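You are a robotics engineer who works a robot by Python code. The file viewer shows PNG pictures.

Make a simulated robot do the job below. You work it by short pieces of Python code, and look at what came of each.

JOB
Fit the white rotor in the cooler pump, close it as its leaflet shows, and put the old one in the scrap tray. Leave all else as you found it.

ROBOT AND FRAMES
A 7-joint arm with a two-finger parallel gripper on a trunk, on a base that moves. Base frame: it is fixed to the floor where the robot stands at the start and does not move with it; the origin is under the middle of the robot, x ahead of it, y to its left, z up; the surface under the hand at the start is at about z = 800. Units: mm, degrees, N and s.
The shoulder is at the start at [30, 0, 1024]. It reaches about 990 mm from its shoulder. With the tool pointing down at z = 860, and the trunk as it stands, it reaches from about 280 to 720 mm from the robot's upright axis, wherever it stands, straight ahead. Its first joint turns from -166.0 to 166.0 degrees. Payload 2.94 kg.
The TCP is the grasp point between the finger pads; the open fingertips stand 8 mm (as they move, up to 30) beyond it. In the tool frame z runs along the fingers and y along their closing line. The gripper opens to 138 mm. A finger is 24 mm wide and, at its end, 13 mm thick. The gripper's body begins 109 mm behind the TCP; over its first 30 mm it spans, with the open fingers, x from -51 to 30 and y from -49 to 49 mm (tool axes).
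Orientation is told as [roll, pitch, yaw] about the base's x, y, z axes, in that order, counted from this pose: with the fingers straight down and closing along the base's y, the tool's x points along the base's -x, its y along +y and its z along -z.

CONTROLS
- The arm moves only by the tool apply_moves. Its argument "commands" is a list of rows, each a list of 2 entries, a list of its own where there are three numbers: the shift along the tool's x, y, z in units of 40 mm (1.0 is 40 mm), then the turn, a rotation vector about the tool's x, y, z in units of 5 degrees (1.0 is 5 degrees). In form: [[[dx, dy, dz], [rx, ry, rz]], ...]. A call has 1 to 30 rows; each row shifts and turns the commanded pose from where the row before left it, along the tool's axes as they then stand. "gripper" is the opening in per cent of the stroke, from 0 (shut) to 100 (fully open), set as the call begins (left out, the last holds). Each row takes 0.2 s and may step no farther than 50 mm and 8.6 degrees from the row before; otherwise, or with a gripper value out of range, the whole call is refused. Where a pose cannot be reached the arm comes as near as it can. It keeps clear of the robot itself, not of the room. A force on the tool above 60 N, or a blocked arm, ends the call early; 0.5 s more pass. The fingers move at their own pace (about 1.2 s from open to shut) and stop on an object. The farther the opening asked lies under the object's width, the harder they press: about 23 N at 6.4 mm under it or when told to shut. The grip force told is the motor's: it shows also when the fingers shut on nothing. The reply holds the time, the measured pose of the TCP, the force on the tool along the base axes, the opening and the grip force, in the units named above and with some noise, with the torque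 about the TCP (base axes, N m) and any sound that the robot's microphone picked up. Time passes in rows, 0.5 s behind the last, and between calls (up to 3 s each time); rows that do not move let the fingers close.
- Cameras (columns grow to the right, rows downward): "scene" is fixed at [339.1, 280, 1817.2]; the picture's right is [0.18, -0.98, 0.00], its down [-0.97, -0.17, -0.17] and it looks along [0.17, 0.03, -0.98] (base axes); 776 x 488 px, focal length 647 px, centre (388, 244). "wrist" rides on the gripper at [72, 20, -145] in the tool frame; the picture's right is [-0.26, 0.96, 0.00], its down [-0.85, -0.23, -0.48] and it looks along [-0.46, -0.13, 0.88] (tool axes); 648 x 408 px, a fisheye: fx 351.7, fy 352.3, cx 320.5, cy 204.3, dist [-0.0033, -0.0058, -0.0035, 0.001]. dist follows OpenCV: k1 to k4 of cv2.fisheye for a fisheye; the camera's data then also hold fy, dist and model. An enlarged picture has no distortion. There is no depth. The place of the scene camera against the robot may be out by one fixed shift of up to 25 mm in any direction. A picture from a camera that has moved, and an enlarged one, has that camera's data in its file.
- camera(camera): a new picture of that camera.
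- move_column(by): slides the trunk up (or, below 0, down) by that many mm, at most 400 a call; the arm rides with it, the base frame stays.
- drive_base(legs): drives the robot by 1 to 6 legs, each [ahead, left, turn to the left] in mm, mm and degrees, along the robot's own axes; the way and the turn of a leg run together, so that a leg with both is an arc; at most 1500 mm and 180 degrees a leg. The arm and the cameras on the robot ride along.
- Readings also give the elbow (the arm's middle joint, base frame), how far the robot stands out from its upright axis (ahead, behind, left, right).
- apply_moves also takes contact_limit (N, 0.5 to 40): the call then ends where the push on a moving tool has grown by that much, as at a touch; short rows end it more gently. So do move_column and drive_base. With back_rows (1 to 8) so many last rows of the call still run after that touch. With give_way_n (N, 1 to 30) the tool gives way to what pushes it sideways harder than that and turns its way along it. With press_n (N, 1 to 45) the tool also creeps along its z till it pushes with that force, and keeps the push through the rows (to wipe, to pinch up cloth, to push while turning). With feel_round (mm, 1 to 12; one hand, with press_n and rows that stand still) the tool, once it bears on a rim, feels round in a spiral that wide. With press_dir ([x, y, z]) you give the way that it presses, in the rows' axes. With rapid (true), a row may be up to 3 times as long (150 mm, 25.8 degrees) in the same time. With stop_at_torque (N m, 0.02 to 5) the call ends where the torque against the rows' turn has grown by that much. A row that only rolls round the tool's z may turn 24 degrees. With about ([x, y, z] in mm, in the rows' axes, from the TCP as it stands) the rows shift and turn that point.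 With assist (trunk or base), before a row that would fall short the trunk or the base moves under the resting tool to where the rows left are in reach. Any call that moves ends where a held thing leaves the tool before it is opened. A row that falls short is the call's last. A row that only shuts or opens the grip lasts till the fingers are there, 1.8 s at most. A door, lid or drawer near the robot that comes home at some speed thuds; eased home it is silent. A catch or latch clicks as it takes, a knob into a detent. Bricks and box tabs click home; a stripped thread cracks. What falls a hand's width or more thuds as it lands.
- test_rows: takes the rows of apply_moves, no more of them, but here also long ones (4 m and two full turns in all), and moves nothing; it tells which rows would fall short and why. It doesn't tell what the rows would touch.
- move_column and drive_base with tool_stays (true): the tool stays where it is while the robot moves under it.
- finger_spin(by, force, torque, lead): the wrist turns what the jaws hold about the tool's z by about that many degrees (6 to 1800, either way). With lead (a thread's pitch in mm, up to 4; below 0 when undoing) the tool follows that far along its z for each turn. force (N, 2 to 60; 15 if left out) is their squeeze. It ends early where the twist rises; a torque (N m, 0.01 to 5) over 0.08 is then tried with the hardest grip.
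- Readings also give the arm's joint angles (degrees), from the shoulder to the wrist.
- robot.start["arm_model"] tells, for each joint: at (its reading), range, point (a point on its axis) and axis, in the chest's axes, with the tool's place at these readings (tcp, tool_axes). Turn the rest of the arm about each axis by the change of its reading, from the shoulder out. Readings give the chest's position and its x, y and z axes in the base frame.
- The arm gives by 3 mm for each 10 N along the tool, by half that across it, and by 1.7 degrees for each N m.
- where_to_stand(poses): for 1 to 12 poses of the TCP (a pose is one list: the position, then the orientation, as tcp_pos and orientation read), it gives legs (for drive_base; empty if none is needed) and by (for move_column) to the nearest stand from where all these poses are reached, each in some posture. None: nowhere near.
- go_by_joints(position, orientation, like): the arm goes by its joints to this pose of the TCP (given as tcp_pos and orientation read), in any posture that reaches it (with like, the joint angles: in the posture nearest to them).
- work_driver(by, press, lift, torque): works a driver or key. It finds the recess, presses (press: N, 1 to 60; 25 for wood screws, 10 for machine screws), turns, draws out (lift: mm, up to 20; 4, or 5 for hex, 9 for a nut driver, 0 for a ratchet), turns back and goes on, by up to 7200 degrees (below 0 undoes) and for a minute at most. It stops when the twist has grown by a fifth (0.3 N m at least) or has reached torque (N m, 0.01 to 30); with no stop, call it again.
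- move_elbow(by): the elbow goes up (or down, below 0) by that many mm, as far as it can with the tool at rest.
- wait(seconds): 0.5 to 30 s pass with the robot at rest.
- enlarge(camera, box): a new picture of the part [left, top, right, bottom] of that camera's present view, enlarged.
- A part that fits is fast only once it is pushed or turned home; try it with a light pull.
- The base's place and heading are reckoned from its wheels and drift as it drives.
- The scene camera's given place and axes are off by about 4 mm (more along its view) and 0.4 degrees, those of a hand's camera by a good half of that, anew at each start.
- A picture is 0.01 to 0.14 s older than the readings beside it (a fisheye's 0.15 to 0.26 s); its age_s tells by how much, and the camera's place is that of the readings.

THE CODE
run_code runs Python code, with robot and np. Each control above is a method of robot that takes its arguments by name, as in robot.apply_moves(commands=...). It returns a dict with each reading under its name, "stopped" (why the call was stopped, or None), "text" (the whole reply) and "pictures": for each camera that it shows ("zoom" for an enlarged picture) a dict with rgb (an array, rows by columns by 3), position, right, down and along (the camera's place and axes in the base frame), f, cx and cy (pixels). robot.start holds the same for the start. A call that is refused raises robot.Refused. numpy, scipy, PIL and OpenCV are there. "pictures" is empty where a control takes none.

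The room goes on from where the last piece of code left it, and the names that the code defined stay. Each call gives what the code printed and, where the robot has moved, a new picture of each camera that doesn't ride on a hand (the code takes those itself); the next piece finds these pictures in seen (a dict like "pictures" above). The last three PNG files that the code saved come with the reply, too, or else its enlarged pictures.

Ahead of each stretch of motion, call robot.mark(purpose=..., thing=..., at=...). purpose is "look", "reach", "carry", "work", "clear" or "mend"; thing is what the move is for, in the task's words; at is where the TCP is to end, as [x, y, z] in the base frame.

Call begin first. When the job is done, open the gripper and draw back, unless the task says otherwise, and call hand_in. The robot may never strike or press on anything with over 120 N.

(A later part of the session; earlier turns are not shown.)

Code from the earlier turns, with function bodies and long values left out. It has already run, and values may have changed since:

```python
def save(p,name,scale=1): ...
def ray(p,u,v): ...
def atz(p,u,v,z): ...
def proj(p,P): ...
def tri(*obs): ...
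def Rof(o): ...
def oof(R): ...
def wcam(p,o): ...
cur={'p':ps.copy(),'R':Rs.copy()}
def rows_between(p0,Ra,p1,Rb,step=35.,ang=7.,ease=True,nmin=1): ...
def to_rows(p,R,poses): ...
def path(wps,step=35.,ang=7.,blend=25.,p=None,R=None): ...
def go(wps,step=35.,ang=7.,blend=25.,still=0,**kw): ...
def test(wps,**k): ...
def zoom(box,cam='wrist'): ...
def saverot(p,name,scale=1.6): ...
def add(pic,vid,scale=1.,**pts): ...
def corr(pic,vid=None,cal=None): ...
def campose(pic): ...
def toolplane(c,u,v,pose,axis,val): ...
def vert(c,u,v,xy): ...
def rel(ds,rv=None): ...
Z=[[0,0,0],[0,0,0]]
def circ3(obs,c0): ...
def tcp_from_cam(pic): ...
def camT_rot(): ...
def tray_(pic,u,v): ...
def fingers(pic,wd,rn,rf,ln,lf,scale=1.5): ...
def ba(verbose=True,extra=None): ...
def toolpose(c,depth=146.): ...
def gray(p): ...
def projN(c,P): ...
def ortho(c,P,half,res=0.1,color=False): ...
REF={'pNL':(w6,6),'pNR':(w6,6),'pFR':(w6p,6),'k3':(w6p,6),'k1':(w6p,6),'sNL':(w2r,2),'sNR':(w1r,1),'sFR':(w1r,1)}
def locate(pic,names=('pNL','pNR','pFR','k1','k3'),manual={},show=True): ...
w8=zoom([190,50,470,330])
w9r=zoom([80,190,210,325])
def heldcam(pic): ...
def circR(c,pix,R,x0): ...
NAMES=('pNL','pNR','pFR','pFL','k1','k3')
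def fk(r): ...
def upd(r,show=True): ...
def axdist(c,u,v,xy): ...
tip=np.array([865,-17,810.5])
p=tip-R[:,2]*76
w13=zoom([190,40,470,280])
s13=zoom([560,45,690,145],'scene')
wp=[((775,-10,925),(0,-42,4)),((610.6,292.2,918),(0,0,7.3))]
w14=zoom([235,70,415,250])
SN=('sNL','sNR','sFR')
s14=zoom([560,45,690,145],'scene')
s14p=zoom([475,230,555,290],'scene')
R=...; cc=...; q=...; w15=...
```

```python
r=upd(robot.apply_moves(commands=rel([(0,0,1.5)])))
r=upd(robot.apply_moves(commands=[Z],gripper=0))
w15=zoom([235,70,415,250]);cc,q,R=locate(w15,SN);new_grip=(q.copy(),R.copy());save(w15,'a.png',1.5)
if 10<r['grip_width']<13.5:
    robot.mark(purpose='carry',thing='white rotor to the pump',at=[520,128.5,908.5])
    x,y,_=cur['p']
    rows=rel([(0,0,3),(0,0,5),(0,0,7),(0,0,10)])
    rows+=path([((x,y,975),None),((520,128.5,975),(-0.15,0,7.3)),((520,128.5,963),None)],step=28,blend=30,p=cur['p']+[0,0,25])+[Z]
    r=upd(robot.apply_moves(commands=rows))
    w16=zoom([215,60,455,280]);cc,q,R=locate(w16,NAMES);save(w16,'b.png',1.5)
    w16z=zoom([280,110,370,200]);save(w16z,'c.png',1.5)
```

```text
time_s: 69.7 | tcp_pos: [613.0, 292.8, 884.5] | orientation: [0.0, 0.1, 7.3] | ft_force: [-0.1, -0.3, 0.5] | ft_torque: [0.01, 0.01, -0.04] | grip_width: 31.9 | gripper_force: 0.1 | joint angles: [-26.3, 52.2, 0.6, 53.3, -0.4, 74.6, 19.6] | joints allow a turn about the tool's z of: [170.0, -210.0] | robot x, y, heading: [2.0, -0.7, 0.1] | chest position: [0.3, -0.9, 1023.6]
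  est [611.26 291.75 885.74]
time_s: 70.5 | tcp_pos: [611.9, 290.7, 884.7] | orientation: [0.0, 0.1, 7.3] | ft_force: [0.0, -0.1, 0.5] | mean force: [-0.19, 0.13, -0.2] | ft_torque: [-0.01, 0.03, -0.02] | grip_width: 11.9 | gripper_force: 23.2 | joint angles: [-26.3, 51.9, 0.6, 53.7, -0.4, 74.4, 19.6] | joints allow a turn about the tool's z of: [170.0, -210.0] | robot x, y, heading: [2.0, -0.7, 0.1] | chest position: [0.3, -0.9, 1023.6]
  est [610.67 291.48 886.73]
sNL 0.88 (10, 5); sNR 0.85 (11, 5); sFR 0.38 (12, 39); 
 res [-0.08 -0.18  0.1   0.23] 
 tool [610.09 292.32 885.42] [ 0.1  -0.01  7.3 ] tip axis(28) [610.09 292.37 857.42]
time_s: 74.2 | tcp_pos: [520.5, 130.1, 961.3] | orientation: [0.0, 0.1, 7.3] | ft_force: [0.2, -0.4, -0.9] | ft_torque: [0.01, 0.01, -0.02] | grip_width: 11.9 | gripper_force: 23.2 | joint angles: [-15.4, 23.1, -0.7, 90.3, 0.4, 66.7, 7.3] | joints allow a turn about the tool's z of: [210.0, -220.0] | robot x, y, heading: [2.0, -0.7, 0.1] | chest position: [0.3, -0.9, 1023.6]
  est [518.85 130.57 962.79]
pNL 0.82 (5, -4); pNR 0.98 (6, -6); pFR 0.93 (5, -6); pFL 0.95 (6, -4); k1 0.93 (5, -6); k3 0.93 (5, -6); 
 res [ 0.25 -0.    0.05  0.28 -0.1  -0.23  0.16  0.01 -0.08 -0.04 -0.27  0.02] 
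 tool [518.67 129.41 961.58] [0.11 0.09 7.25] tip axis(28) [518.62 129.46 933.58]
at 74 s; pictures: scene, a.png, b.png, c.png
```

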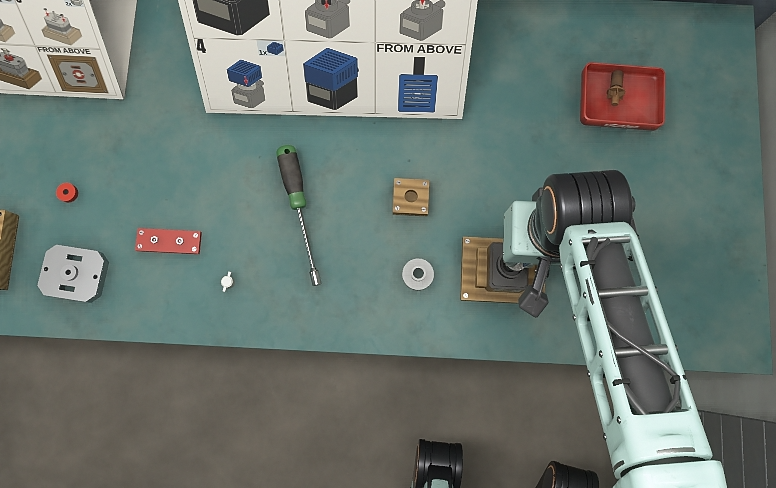

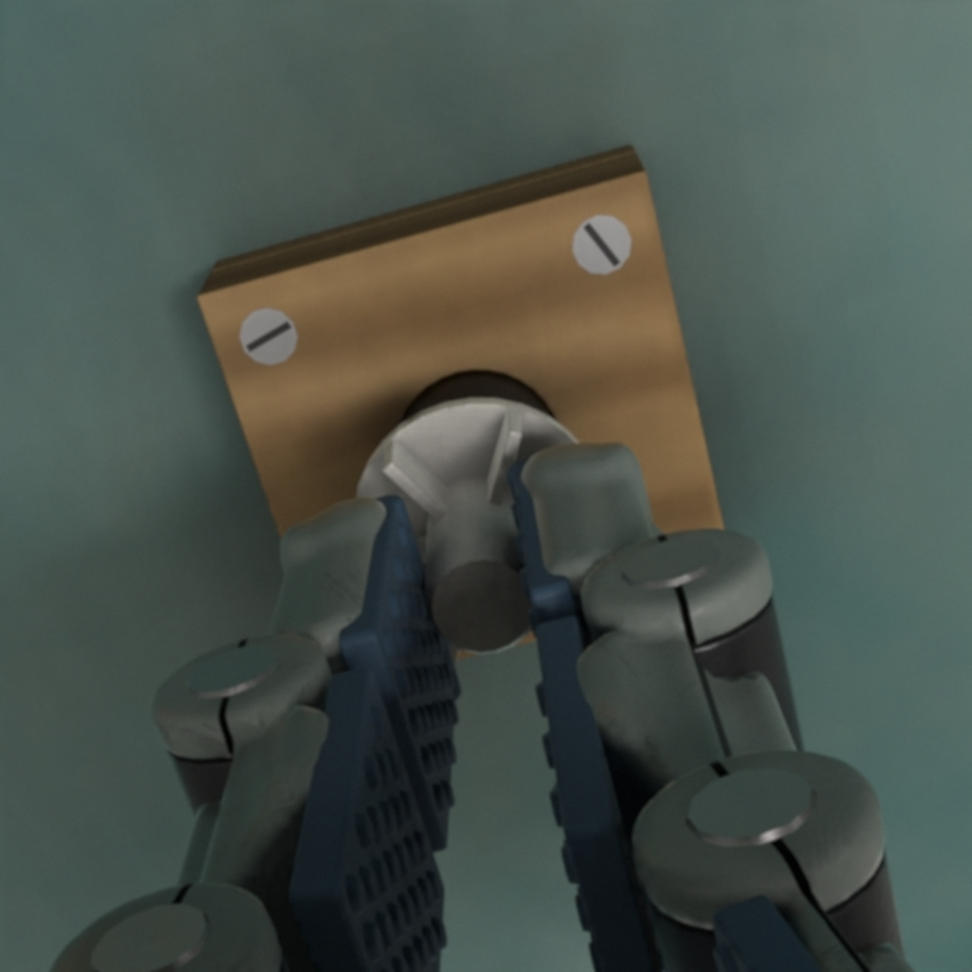

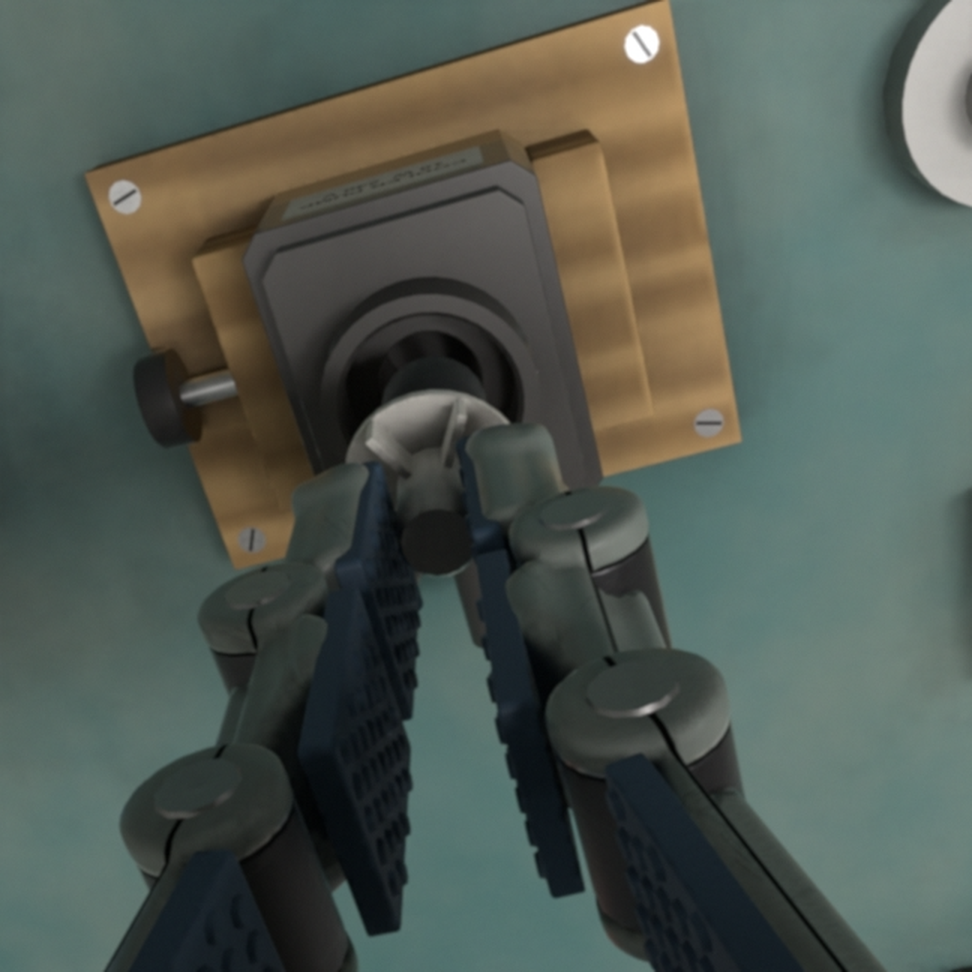

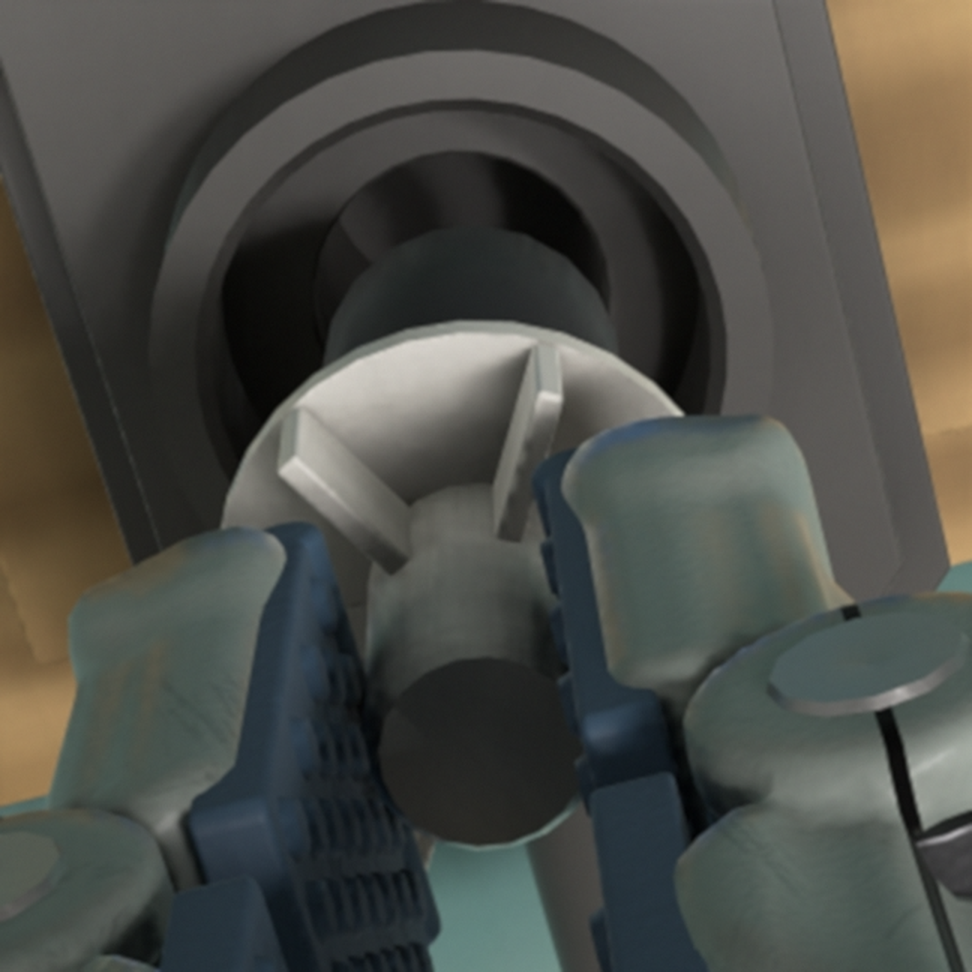

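```python
r=upd(robot.apply_moves(commands=rel([(0.5,-0.5,-5),(0.4,-0.4,-7),(0,0,-3)])+[Z]))
w17=zoom([215,60,455,280]);cc,q,R=locate(w17,NAMES)
print('bottom',q+79*R[:,2]+[0.3,0,0])
w17z=zoom([280,110,370,200]);save(w17z,'c.png',1.5)
```

```text
time_s: 75.1 | tcp_pos: [522.5, 127.7, 946.0] | orientation: [0.0, 0.2, 7.3] | ft_force: [0.2, 0.1, 0.3] | ft_torque: [0.01, 0.03, -0.03] | grip_width: 11.9 | gripper_force: 23.3 | joint angles: [-15.1, 24.3, -0.8, 91.3, 0.4, 64.6, 7.0] | joints allow a turn about the tool's z of: [210.0, -220.0] | robot x, y, heading: [2.0, -0.7, 0.1] | chest position: [0.4, -0.9, 1023.6]
  est [521.57 127.53 946.34]
pNL 0.81 (3, 6); pNR 0.98 (6, -2); pFR 0.76 (17, -3); pFL 0.95 (10, 9); k1 0.93 (4, 0); k3 0.92 (3, 3); 
 res [ 0.01  0.04  0.24  0.26 -0.18  1.18  0.27 -0.05  0.03 -0.28 -0.3  -0.27] 
 tool [520.86 128.   948.06] [0.16 0.05 7.26] tip axis(28) [520.83 128.08 920.06]
bottom [521.07 128.22 869.06]
at 75 s; pictures: scene, c.png
```

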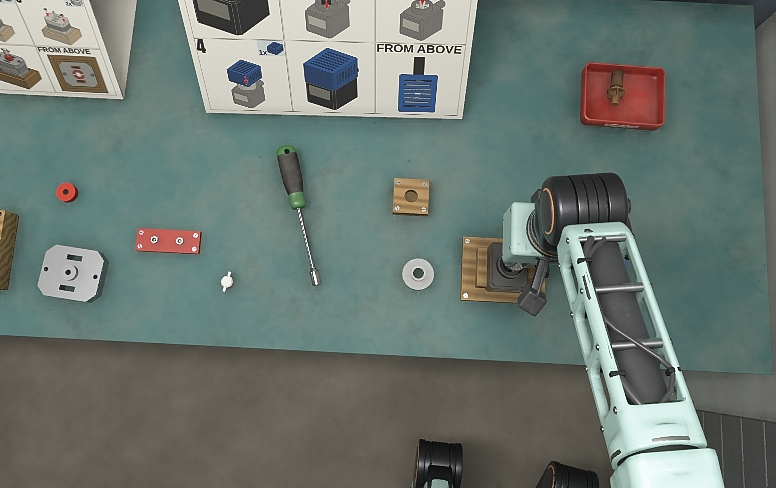

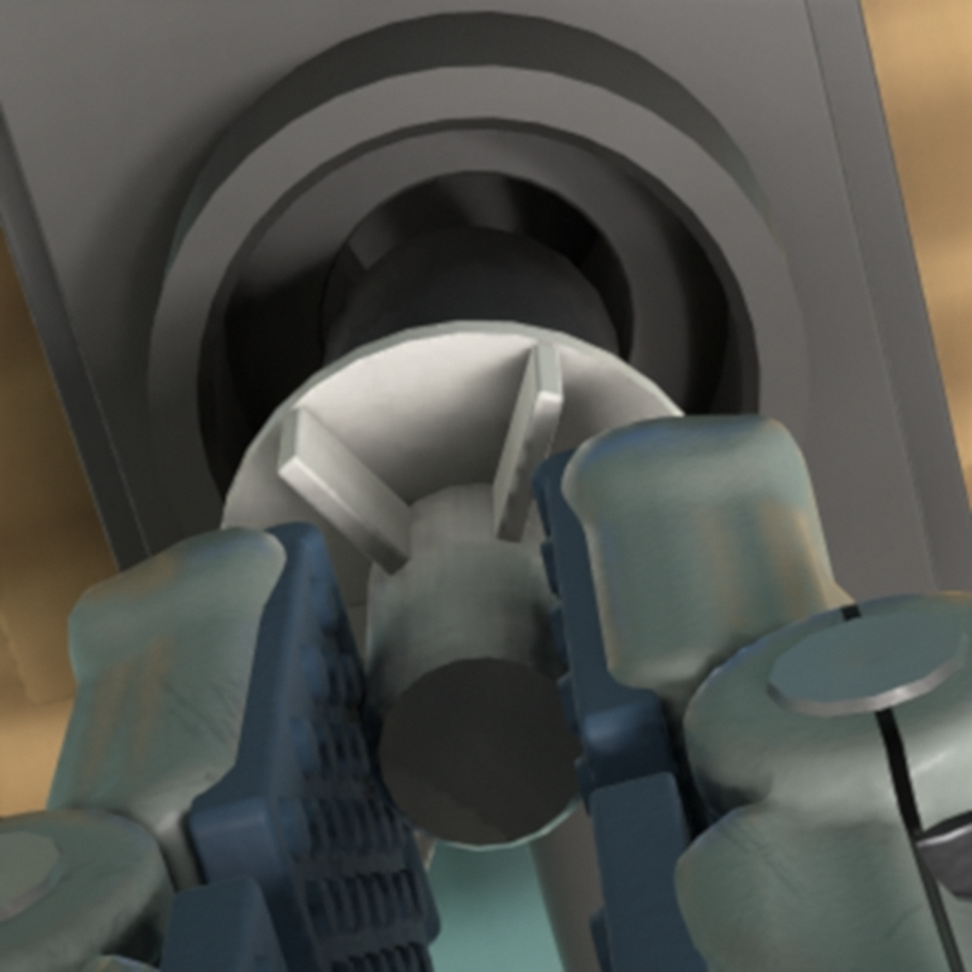

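```python
robot.mark(purpose='work',thing='white rotor: seat it in the pump',at=[519.7,128.5,909.7])
r=upd(robot.apply_moves(commands=rel([(-0.6,0.2,-1),(-0.4,0.1,-1),(0,0,-1.5),(0,0,-1.5)]+[(0,0,-2)]*3+[(0,0,-3)]*7+[(0,0,-1.5)]*6),contact_limit=5))
w18=zoom([215,60,455,280]);cc,q,R=locate(w18,NAMES)
w18z=zoom([280,110,370,200]);save(w18z,'c.png',1.5)
```

```text
time_s: 79.7 | tcp_pos: [521.5, 128.3, 909.1] | orientation: [0.0, 0.1, 7.3] | ft_force: [0.4, 0.2, 0.3] | ft_torque: [0.02, -0.05, 0.0] | grip_width: 11.9 | gripper_force: 22.8 | joint angles: [-15.1, 26.4, -0.7, 94.4, 0.4, 59.3, 7.1] | joints allow a turn about the tool's z of: [210.0, -220.0] | robot x, y, heading: [2.0, -0.7, 0.1] | chest position: [0.3, -0.9, 1023.5] | stopped in row 20: the force on the tool changed by as much as was asked; the commanded pose now lies on the row's line, as far along as the tool got
  est [520.91 128.06 910.  ]
pNL 0.8 (-8, -2); pNR 0.98 (-6, -3); pFR 0.29 (40, 40); pFL 0.87 (-5, 1); k1 0.95 (-7, -4); k3 0.96 (-7, -3); 
 res [-0.16 -0.12  0.28  0.14  0.5   0.16 -0.21 -0.17 -0.17  0.02] 
 tool [520.51 128.56 909.62] [0.1  0.13 7.24] tip axis(28) [520.44 128.6  881.62]
at 80 s; pictures: scene, c.png
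```

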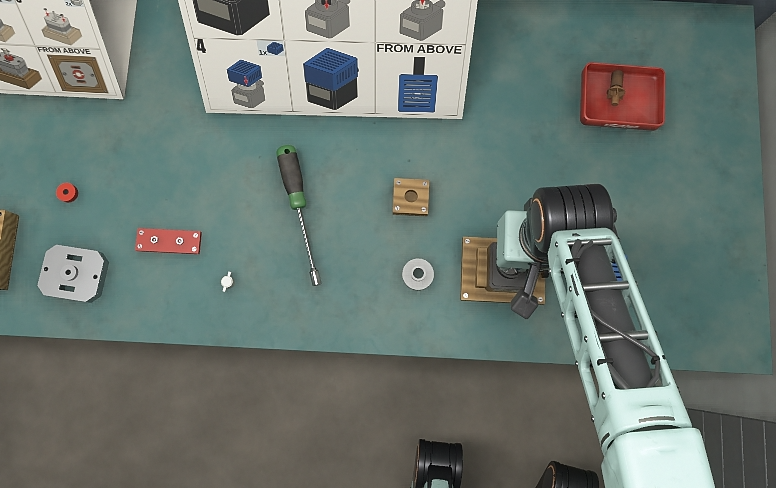

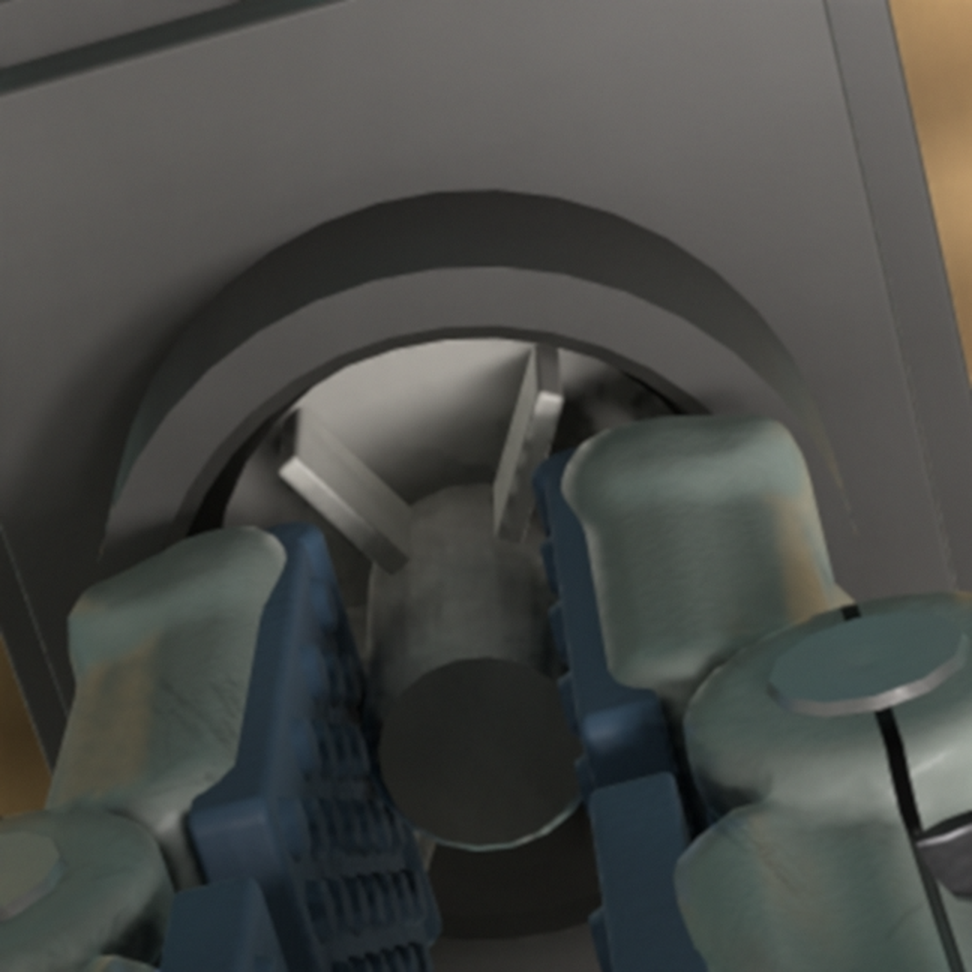

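```python
robot.mark(purpose='clear',thing='white rotor',at=[520.5,128.5,935])
r=upd(robot.apply_moves(commands=[Z],gripper=18))
robot.mark(purpose='reach',thing='cap',at=[489.5,259.4,832])
r=go([((cur['p'][0],cur['p'][1],945),None),((489.5,259.4,935),(-0.1,0,55)),((489.5,259.4,868),(-0.1,0,67))],step=28,ang=8,blend=30,gripper=48,still=1)
w19=zoom([190,20,470,300]);save(w19,'c.png',1.5)
cc,q,R=locate(w19,NAMES)
s19=zoom([475,230,555,290],'scene');save(s19,'a.png',1.5)
```

```text
time_s: 80.7 | tcp_pos: [521.4, 127.0, 909.0] | orientation: [0.0, 0.1, 7.3] | ft_force: [0.0, 0.3, -0.1] | mean force: [-0.13, 0.19, 0.39] | ft_torque: [0.01, 0.02, 0.0] | grip_width: 24.5 | gripper_force: 0.0 | joint angles: [-15.0, 26.4, -0.7, 94.4, 0.5, 59.3, 7.0] | joints allow a turn about the tool's z of: [210.0, -220.0] | robot x, y, heading: [2.0, -0.7, 0.1] | chest position: [0.3, -0.9, 1023.6]
  est [521.04 127.6  910.1 ]
time_s: 83.6 | tcp_pos: [489.4, 259.0, 866.2] | orientation: [-0.4, 0.1, 66.6] | ft_force: [-0.8, 0.3, -1.2] | ft_torque: [0.01, 0.01, -0.03] | grip_width: 66.2 | gripper_force: 0.0 | joint angles: [-20.0, 32.7, 13.2, 92.8, -8.9, 55.4, -30.6] | joints allow a turn about the tool's z of: [250.0, -180.0] | robot x, y, heading: [2.0, -0.7, 0.1] | chest position: [0.3, -0.9, 1023.6]
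  est [488.03 259.75 867.24]
pNL 0.82 (3, 7); 
 res [0.01 0.03] 
 tool [488.39 259.09 866.85] [-0.29 -0.01 66.83] tip axis(28) [488.52 259.04 838.85]
at 84 s; pictures: scene, c.png, a.png
```

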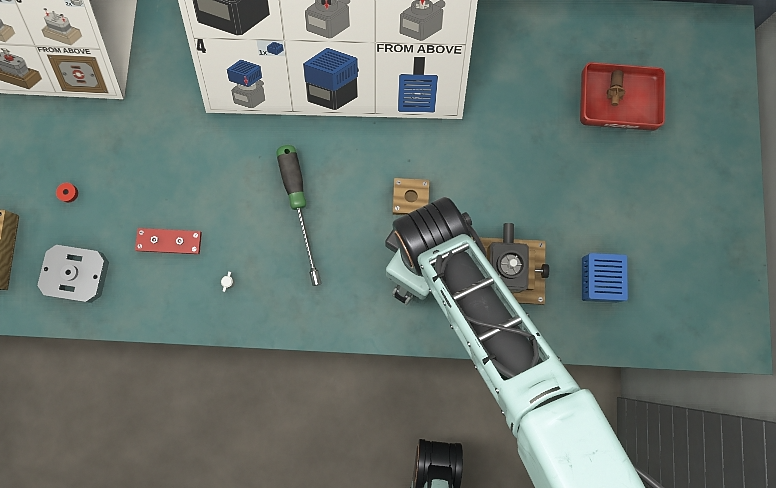

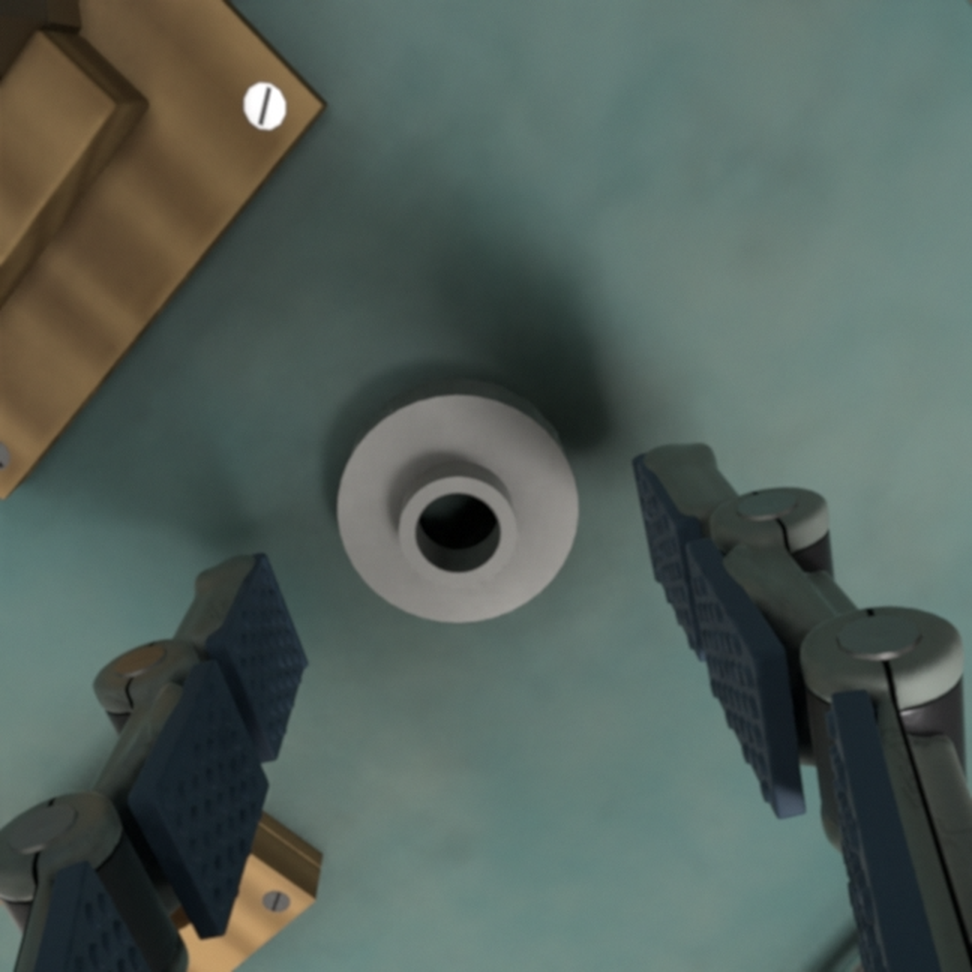

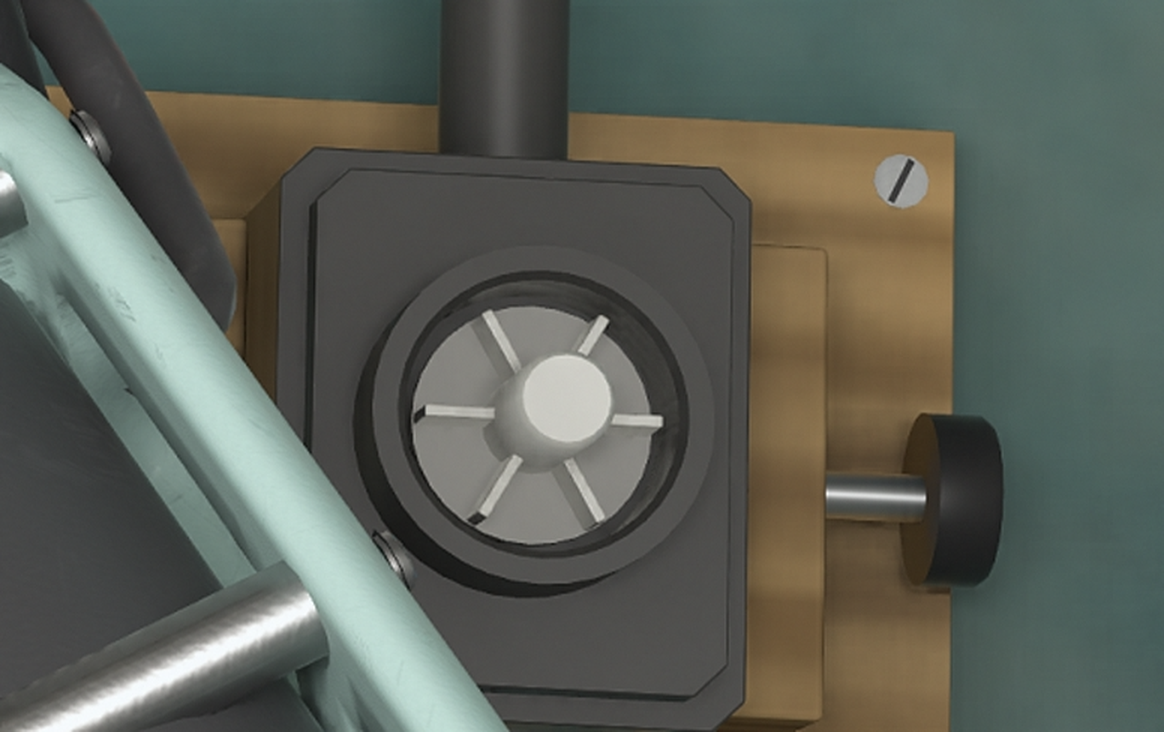

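```python
cc,q,R=locate(w19,('pNL','sNL'))
x,res=circR(cc,[(337.5,508),(579,507),(458,394),(458,623)],24.5,[490,259,815]);print(x,res)
capc=np.mean([atz(cc,u/1.5,v/1.5,815) for u,v in[(458,394),(458,623)]],0);print(capc)
r=go([(cur['p']+np.array([x[0]-0.4,x[1],832])-q,(-0.1,0.05,67))],step=10,still=1)
r=upd(robot.apply_moves(commands=[Z],gripper=28))
w20=zoom([190,50,470,330]);save(w20,'c.png',1.5)
```

```text
pNL 0.82 (3, 7); sNL 0.94 (7, 11); 
 res [ 0.03 -0.   -0.02  0.07] 
 tool [488.33 259.14 867.39] [-0.29 -0.02 66.82] tip axis(28) [488.46 259.09 839.39]
[489.08 258.99 815.66] [-0.06 -0.06  0.07  0.06]
[489.26 259.16 815.  ]
time_s: 85.1 | tcp_pos: [490.2, 261.8, 829.9] | orientation: [-0.2, -0.1, 67.3] | ft_force: [0.7, 0.0, 0.0] | ft_torque: [0.02, -0.03, -0.02] | grip_width: 66.2 | gripper_force: 0.2 | joint angles: [-20.4, 35.9, 12.7, 94.1, -9.8, 50.9, -30.2] | joints allow a turn about the tool's z of: [250.0, -180.0] | robot x, y, heading: [2.0, -0.7, 0.1] | chest position: [0.3, -0.9, 1023.6]
  est [489.11 260.88 830.99]
time_s: 85.9 | tcp_pos: [490.2, 261.7, 829.9] | orientation: [0.0, -0.4, 67.2] | ft_force: [-0.4, 0.1, 0.1] | mean force: [0.19, 0.12, -0.13] | ft_torque: [0.0, 0.02, 0.03] | grip_width: 48.6 | gripper_force: 21.2 | joint angles: [-20.0, 35.8, 13.0, 94.3, -9.5, 50.6, -30.6] | joints allow a turn about the tool's z of: [250.0, -180.0] | robot x, y, heading: [2.0, -0.7, 0.1] | chest position: [0.3, -0.9, 1023.6]
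  est [488.95 261.32 831.16]
at 86 s; pictures: scene, c.png
```

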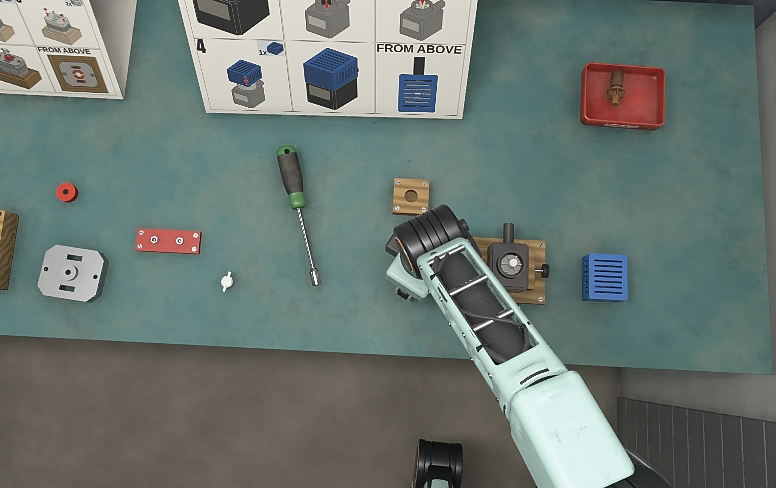

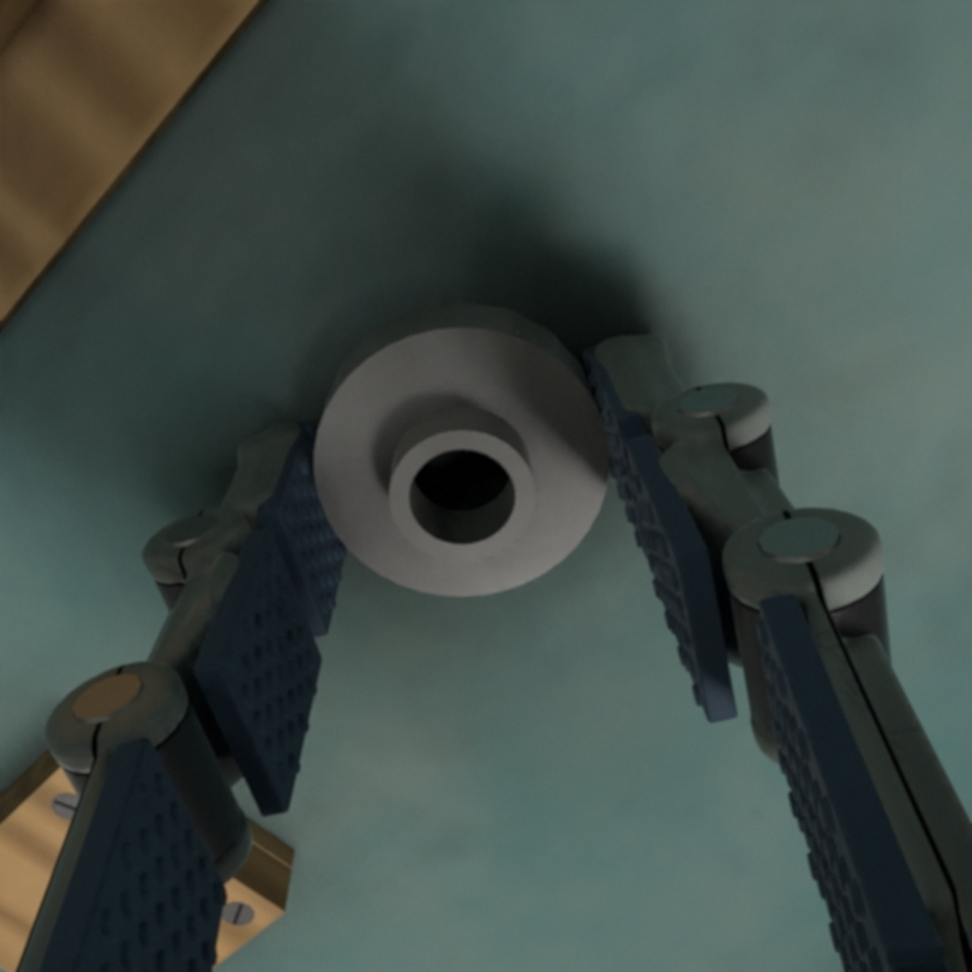

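```python
capT,res=circR(heldcam(w20),[(314,457),(609.5,460),(461,327),(463,597.5)],24.5,[0,0,15]);print(capT,res)
robot.mark(purpose='carry',thing='cap onto the pump neck',at=[520,128.5,902])
x,y,_=cur['p']
wp=[((x,y,850),None),((x,y,942),(0,0,112)),((519.5,128.5,942),(0,0,172)),((519.5,128.5,928),(0,0,177))]
test(wp,step=25,ang=8)
r=go(wp,step=25,ang=8,blend=28,still=2)
w21=zoom([190,50,470,330]);save(w21,'c.png',1.5)
REF2=dict(REF);REF.update(pFL=(w8,8),pFR=(w8,8),k7=(w8,8),k6=(w8,8))
NB=('pFL','pFR','pNL','pNR','k6','k7')
cc,q,R=locate(w21,NB)
print('cap bottom',q+R@(capT+[0,0,15]))
```

```text
[ 0.67 -0.08 15.58] [-0.04 -0.04  0.05  0.04]
every row is in reach
time_s: 89.8 | tcp_pos: [521.5, 127.1, 928.7] | orientation: [0.2, -0.2, 177.1] | ft_force: [0.7, -0.1, -0.3] | mean force: [0.13, 0.32, -0.24] | ft_torque: [-0.02, -0.04, -0.01] | grip_width: 48.6 | gripper_force: 21.6 | joint angles: [12.0, 29.2, 36.2, 93.0, -18.7, 64.3, -148.0] | joints allow a turn about the tool's z of: [360.0, -50.0] | robot x, y, heading: [2.0, -0.7, 0.1] | chest position: [0.3, -0.9, 1023.6]
  est [519.93 127.35 928.98]
pFL 0.97 (-6, 8); pFR 0.89 (-6, 8); pNL 0.26 (14, 40); pNR 0.92 (-5, 8); k6 0.53 (-5, 19); k7 0.8 (-4, 12); 
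 res [ 0.3   0.1   0.2   0.19  0.05 -0.2  -1.11 -0.05] 
 tool [521.9  127.36 929.13] [  0.19  -0.14 177.06] tip axis(28) [521.83 127.28 901.13]
cap bottom [522.49 127.31 898.55]
at 90 s; pictures: scene, c.png
```

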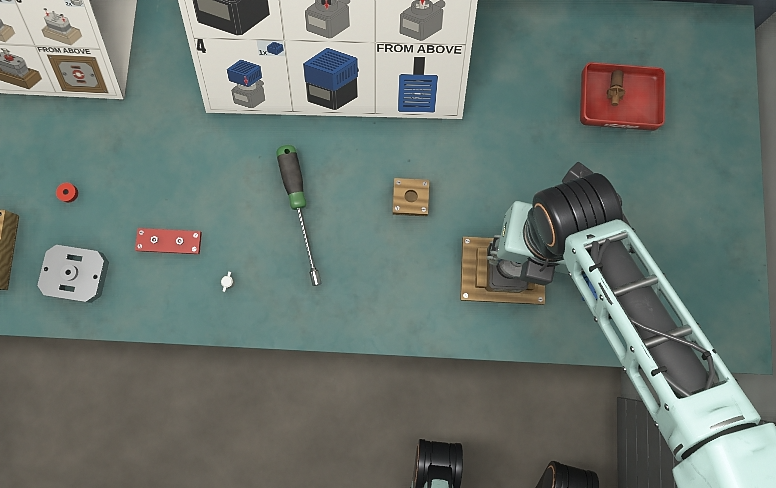

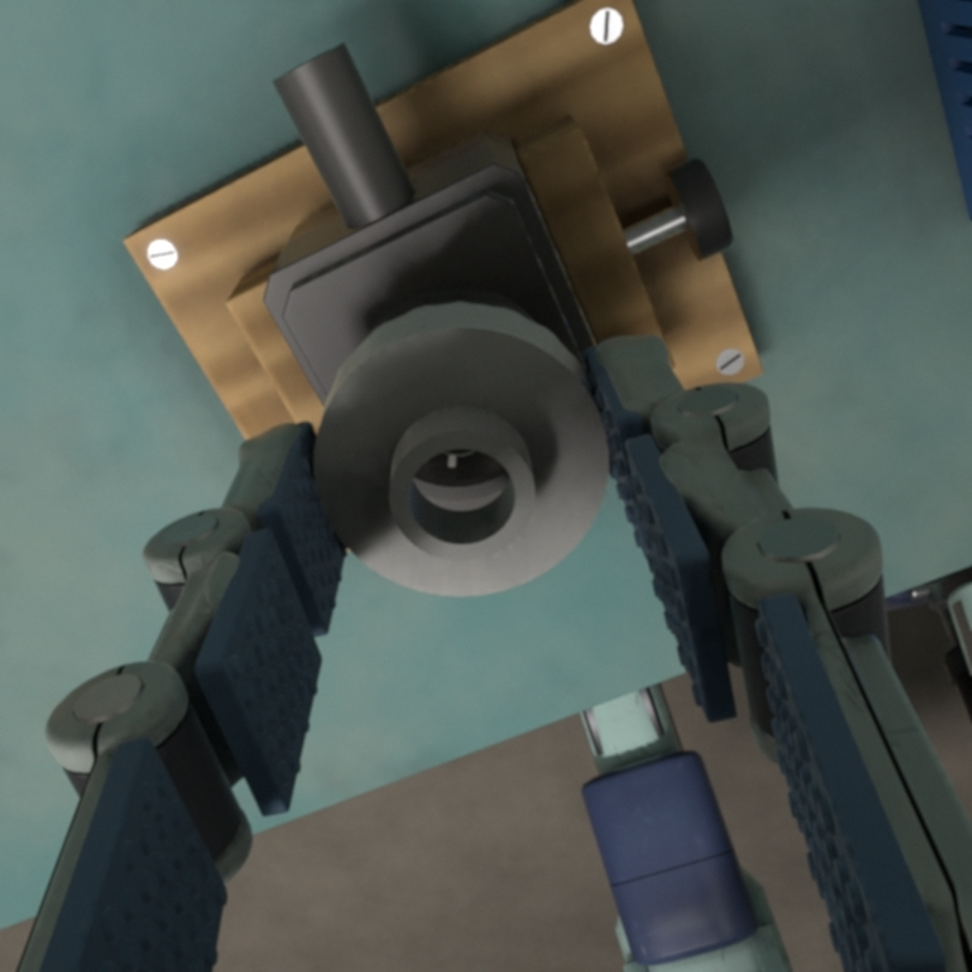

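```python
r=upd(robot.apply_moves(commands=rel([(-1.2,0.5,-4),(-1.2,0.5,-6),(-0.3,0.1,-5),(0,0,-2)])+[Z,Z]))
w22=zoom([190,40,470,320]);save(w22,'c.png',1.5)
cc,q,R=locate(w22,NB)
print('cap bottom',q+R@(capT+[0,0,15]))
```

```text
time_s: 91.1 | tcp_pos: [519.1, 129.3, 909.9] | orientation: [0.2, -0.2, 177.0] | ft_force: [0.1, 0.1, -0.5] | mean force: [-0.2, -0.18, -0.23] | ft_torque: [0.04, 0.01, -0.02] | grip_width: 48.6 | gripper_force: 21.4 | joint angles: [11.5, 30.2, 35.7, 94.6, -19.5, 61.9, -147.1] | joints allow a turn about the tool's z of: [360.0, -50.0] | robot x, y, heading: [2.0, -0.7, 0.1] | chest position: [0.3, -0.9, 1023.6]
  est [518.17 129.07 911.41]
pFL 0.98 (-1, -11); pFR 0.94 (-2, -12); pNL 0.22 (-4, -37); pNR 0.68 (-3, -7); k6 0.7 (-1, -3); k7 0.81 (0, -7); 
 res [ 0.57 -0.09  1.23 -0.17 -1.46  0.51 -0.22 -0.17] 
 tool [519.84 129.3  910.98] [  0.3   -0.25 177.05] tip axis(28) [519.71 129.16 882.98]
cap bottom [520.36 129.19 880.4 ]
at 91 s; pictures: scene, c.png
```

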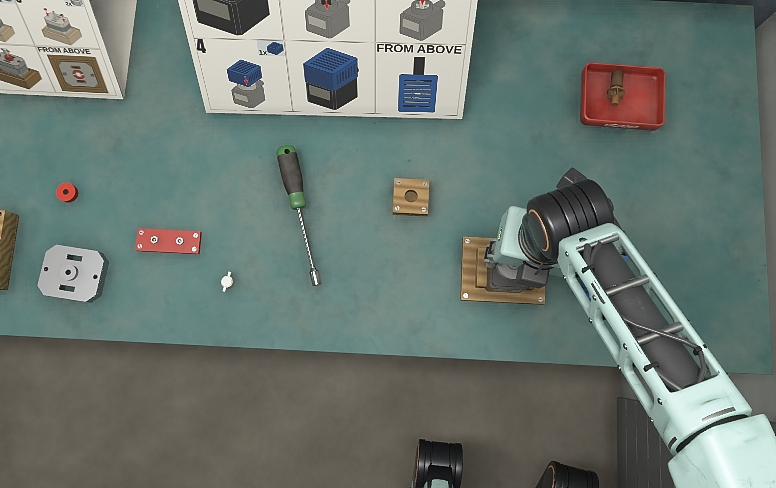

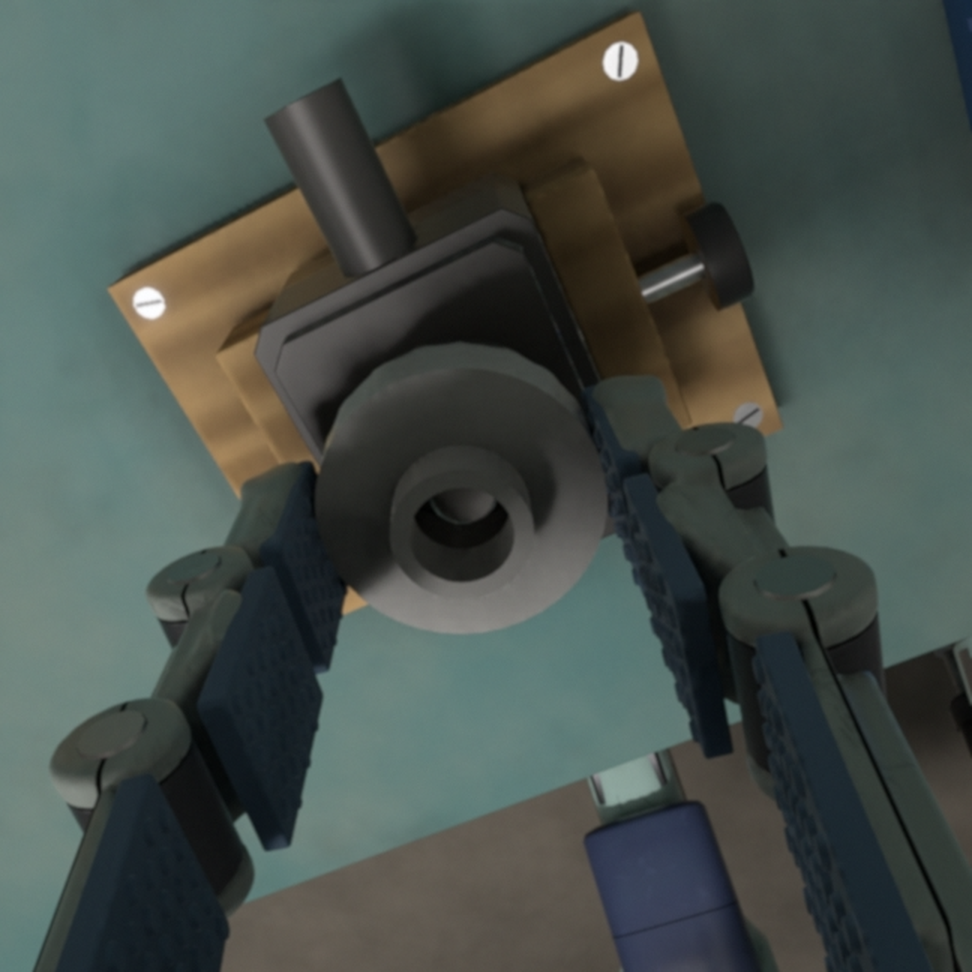

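```python
r=upd(robot.apply_moves(commands=rel([(-0.3,-0.4,-1.5)]+[(0,0,-1.5)]*9),contact_limit=5))
w23=zoom([190,40,470,320]);save(w23,'c.png',1.5)
cc,q,R=locate(w23,('pFL','pFR'))
print('cap top',q+R@capT)
```

```text
time_s: 93.4 | tcp_pos: [518.1, 129.1, 901.5] | orientation: [0.1, -0.2, 177.0] | ft_force: [0.2, 0.2, 0.6] | ft_torque: [0.03, -0.02, 0.0] | grip_width: 48.6 | gripper_force: 21.1 | joint angles: [11.4, 30.7, 35.5, 95.4, -20.0, 60.5, -146.8] | joints allow a turn about the tool's z of: [360.0, -50.0] | robot x, y, heading: [2.0, -0.7, 0.1] | chest position: [0.3, -0.9, 1023.5] | stopped in row 9: the force on the tool changed by as much as was asked; the commanded pose now lies on the row's line, as far along as the tool got
  est [518.28 129.25 902.69]
pFL 0.98 (-3, 3); pFR 0.95 (-4, 2); 
 res [-0.07 -0.09  0.06  0.11] 
 tool [519.64 128.72 902.05] [  0.18  -0.11 177.1 ] tip axis(28) [519.58 128.64 874.05]
cap top [520.28 128.72 886.47]
at 93 s; pictures: scene, c.png
```

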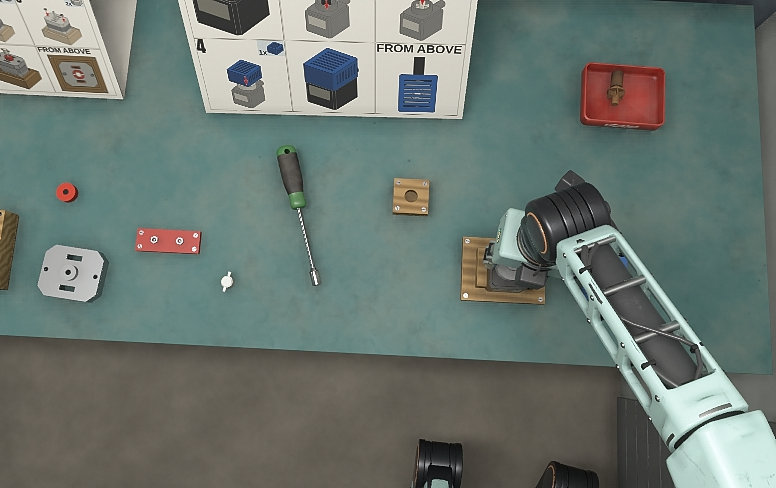

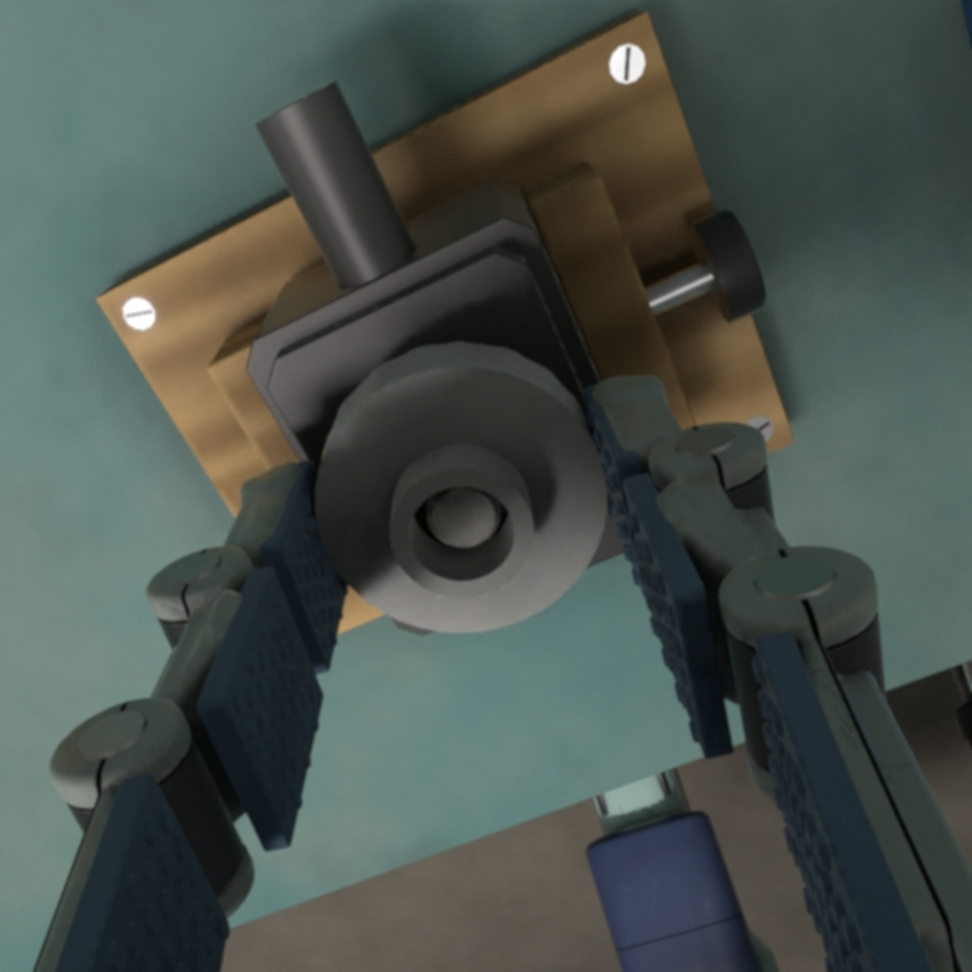

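```python
robot.mark(purpose='work',thing='cap: screw it tight',at=[520,128.5,896.5])
def roll(degs): return [[[0,0,0],[0,0,float(d)/5]] for d in degs]
r=upd(robot.apply_moves(commands=[Z]+roll([6,12]+[18]*16+[10,4]),about=[1.6,-0.1,0],press_n=5,stop_at_torque=0.4))
w24=zoom([190,40,470,320]);save(w24,'c.png',1.5)
cc,q,R=locate(w24,('pFL','pFR','pNL','pNR'))
print('cap top',q+R@capT)
```

```text
time_s: 98.0 | tcp_pos: [519.2, 127.4, 898.7] | orientation: [0.1, -0.2, -143.0] | ft_force: [-0.4, -2.3, 5.5] | ft_torque: [-0.07, 0.07, 0.02] | grip_width: 48.6 | gripper_force: 21.4 | joint angles: [-37.9, 30.0, -31.1, 95.6, 17.3, 59.5, 144.1] | joints allow a turn about the tool's z of: [60.0, -360.0] | robot x, y, heading: [2.0, -0.7, 0.1] | chest position: [-0.1, -1.1, 1023.7]
  est [517.8  128.08 899.26]
pFL 0.99 (-10, 8); pFR 0.97 (12, 13); pNL 0.71 (-7, -10); pNR 0.55 (19, -7); 
 res [-0.49  0.2   0.03 -0.34  0.79  0.08] 
 tool [520.09 127.86 899.04] [  -0.32   -0.09 -141.87] tip axis(28) [519.95 127.95 871.04]
cap top [520.49 128.38 883.46]
at 98 s; pictures: scene, c.png
```

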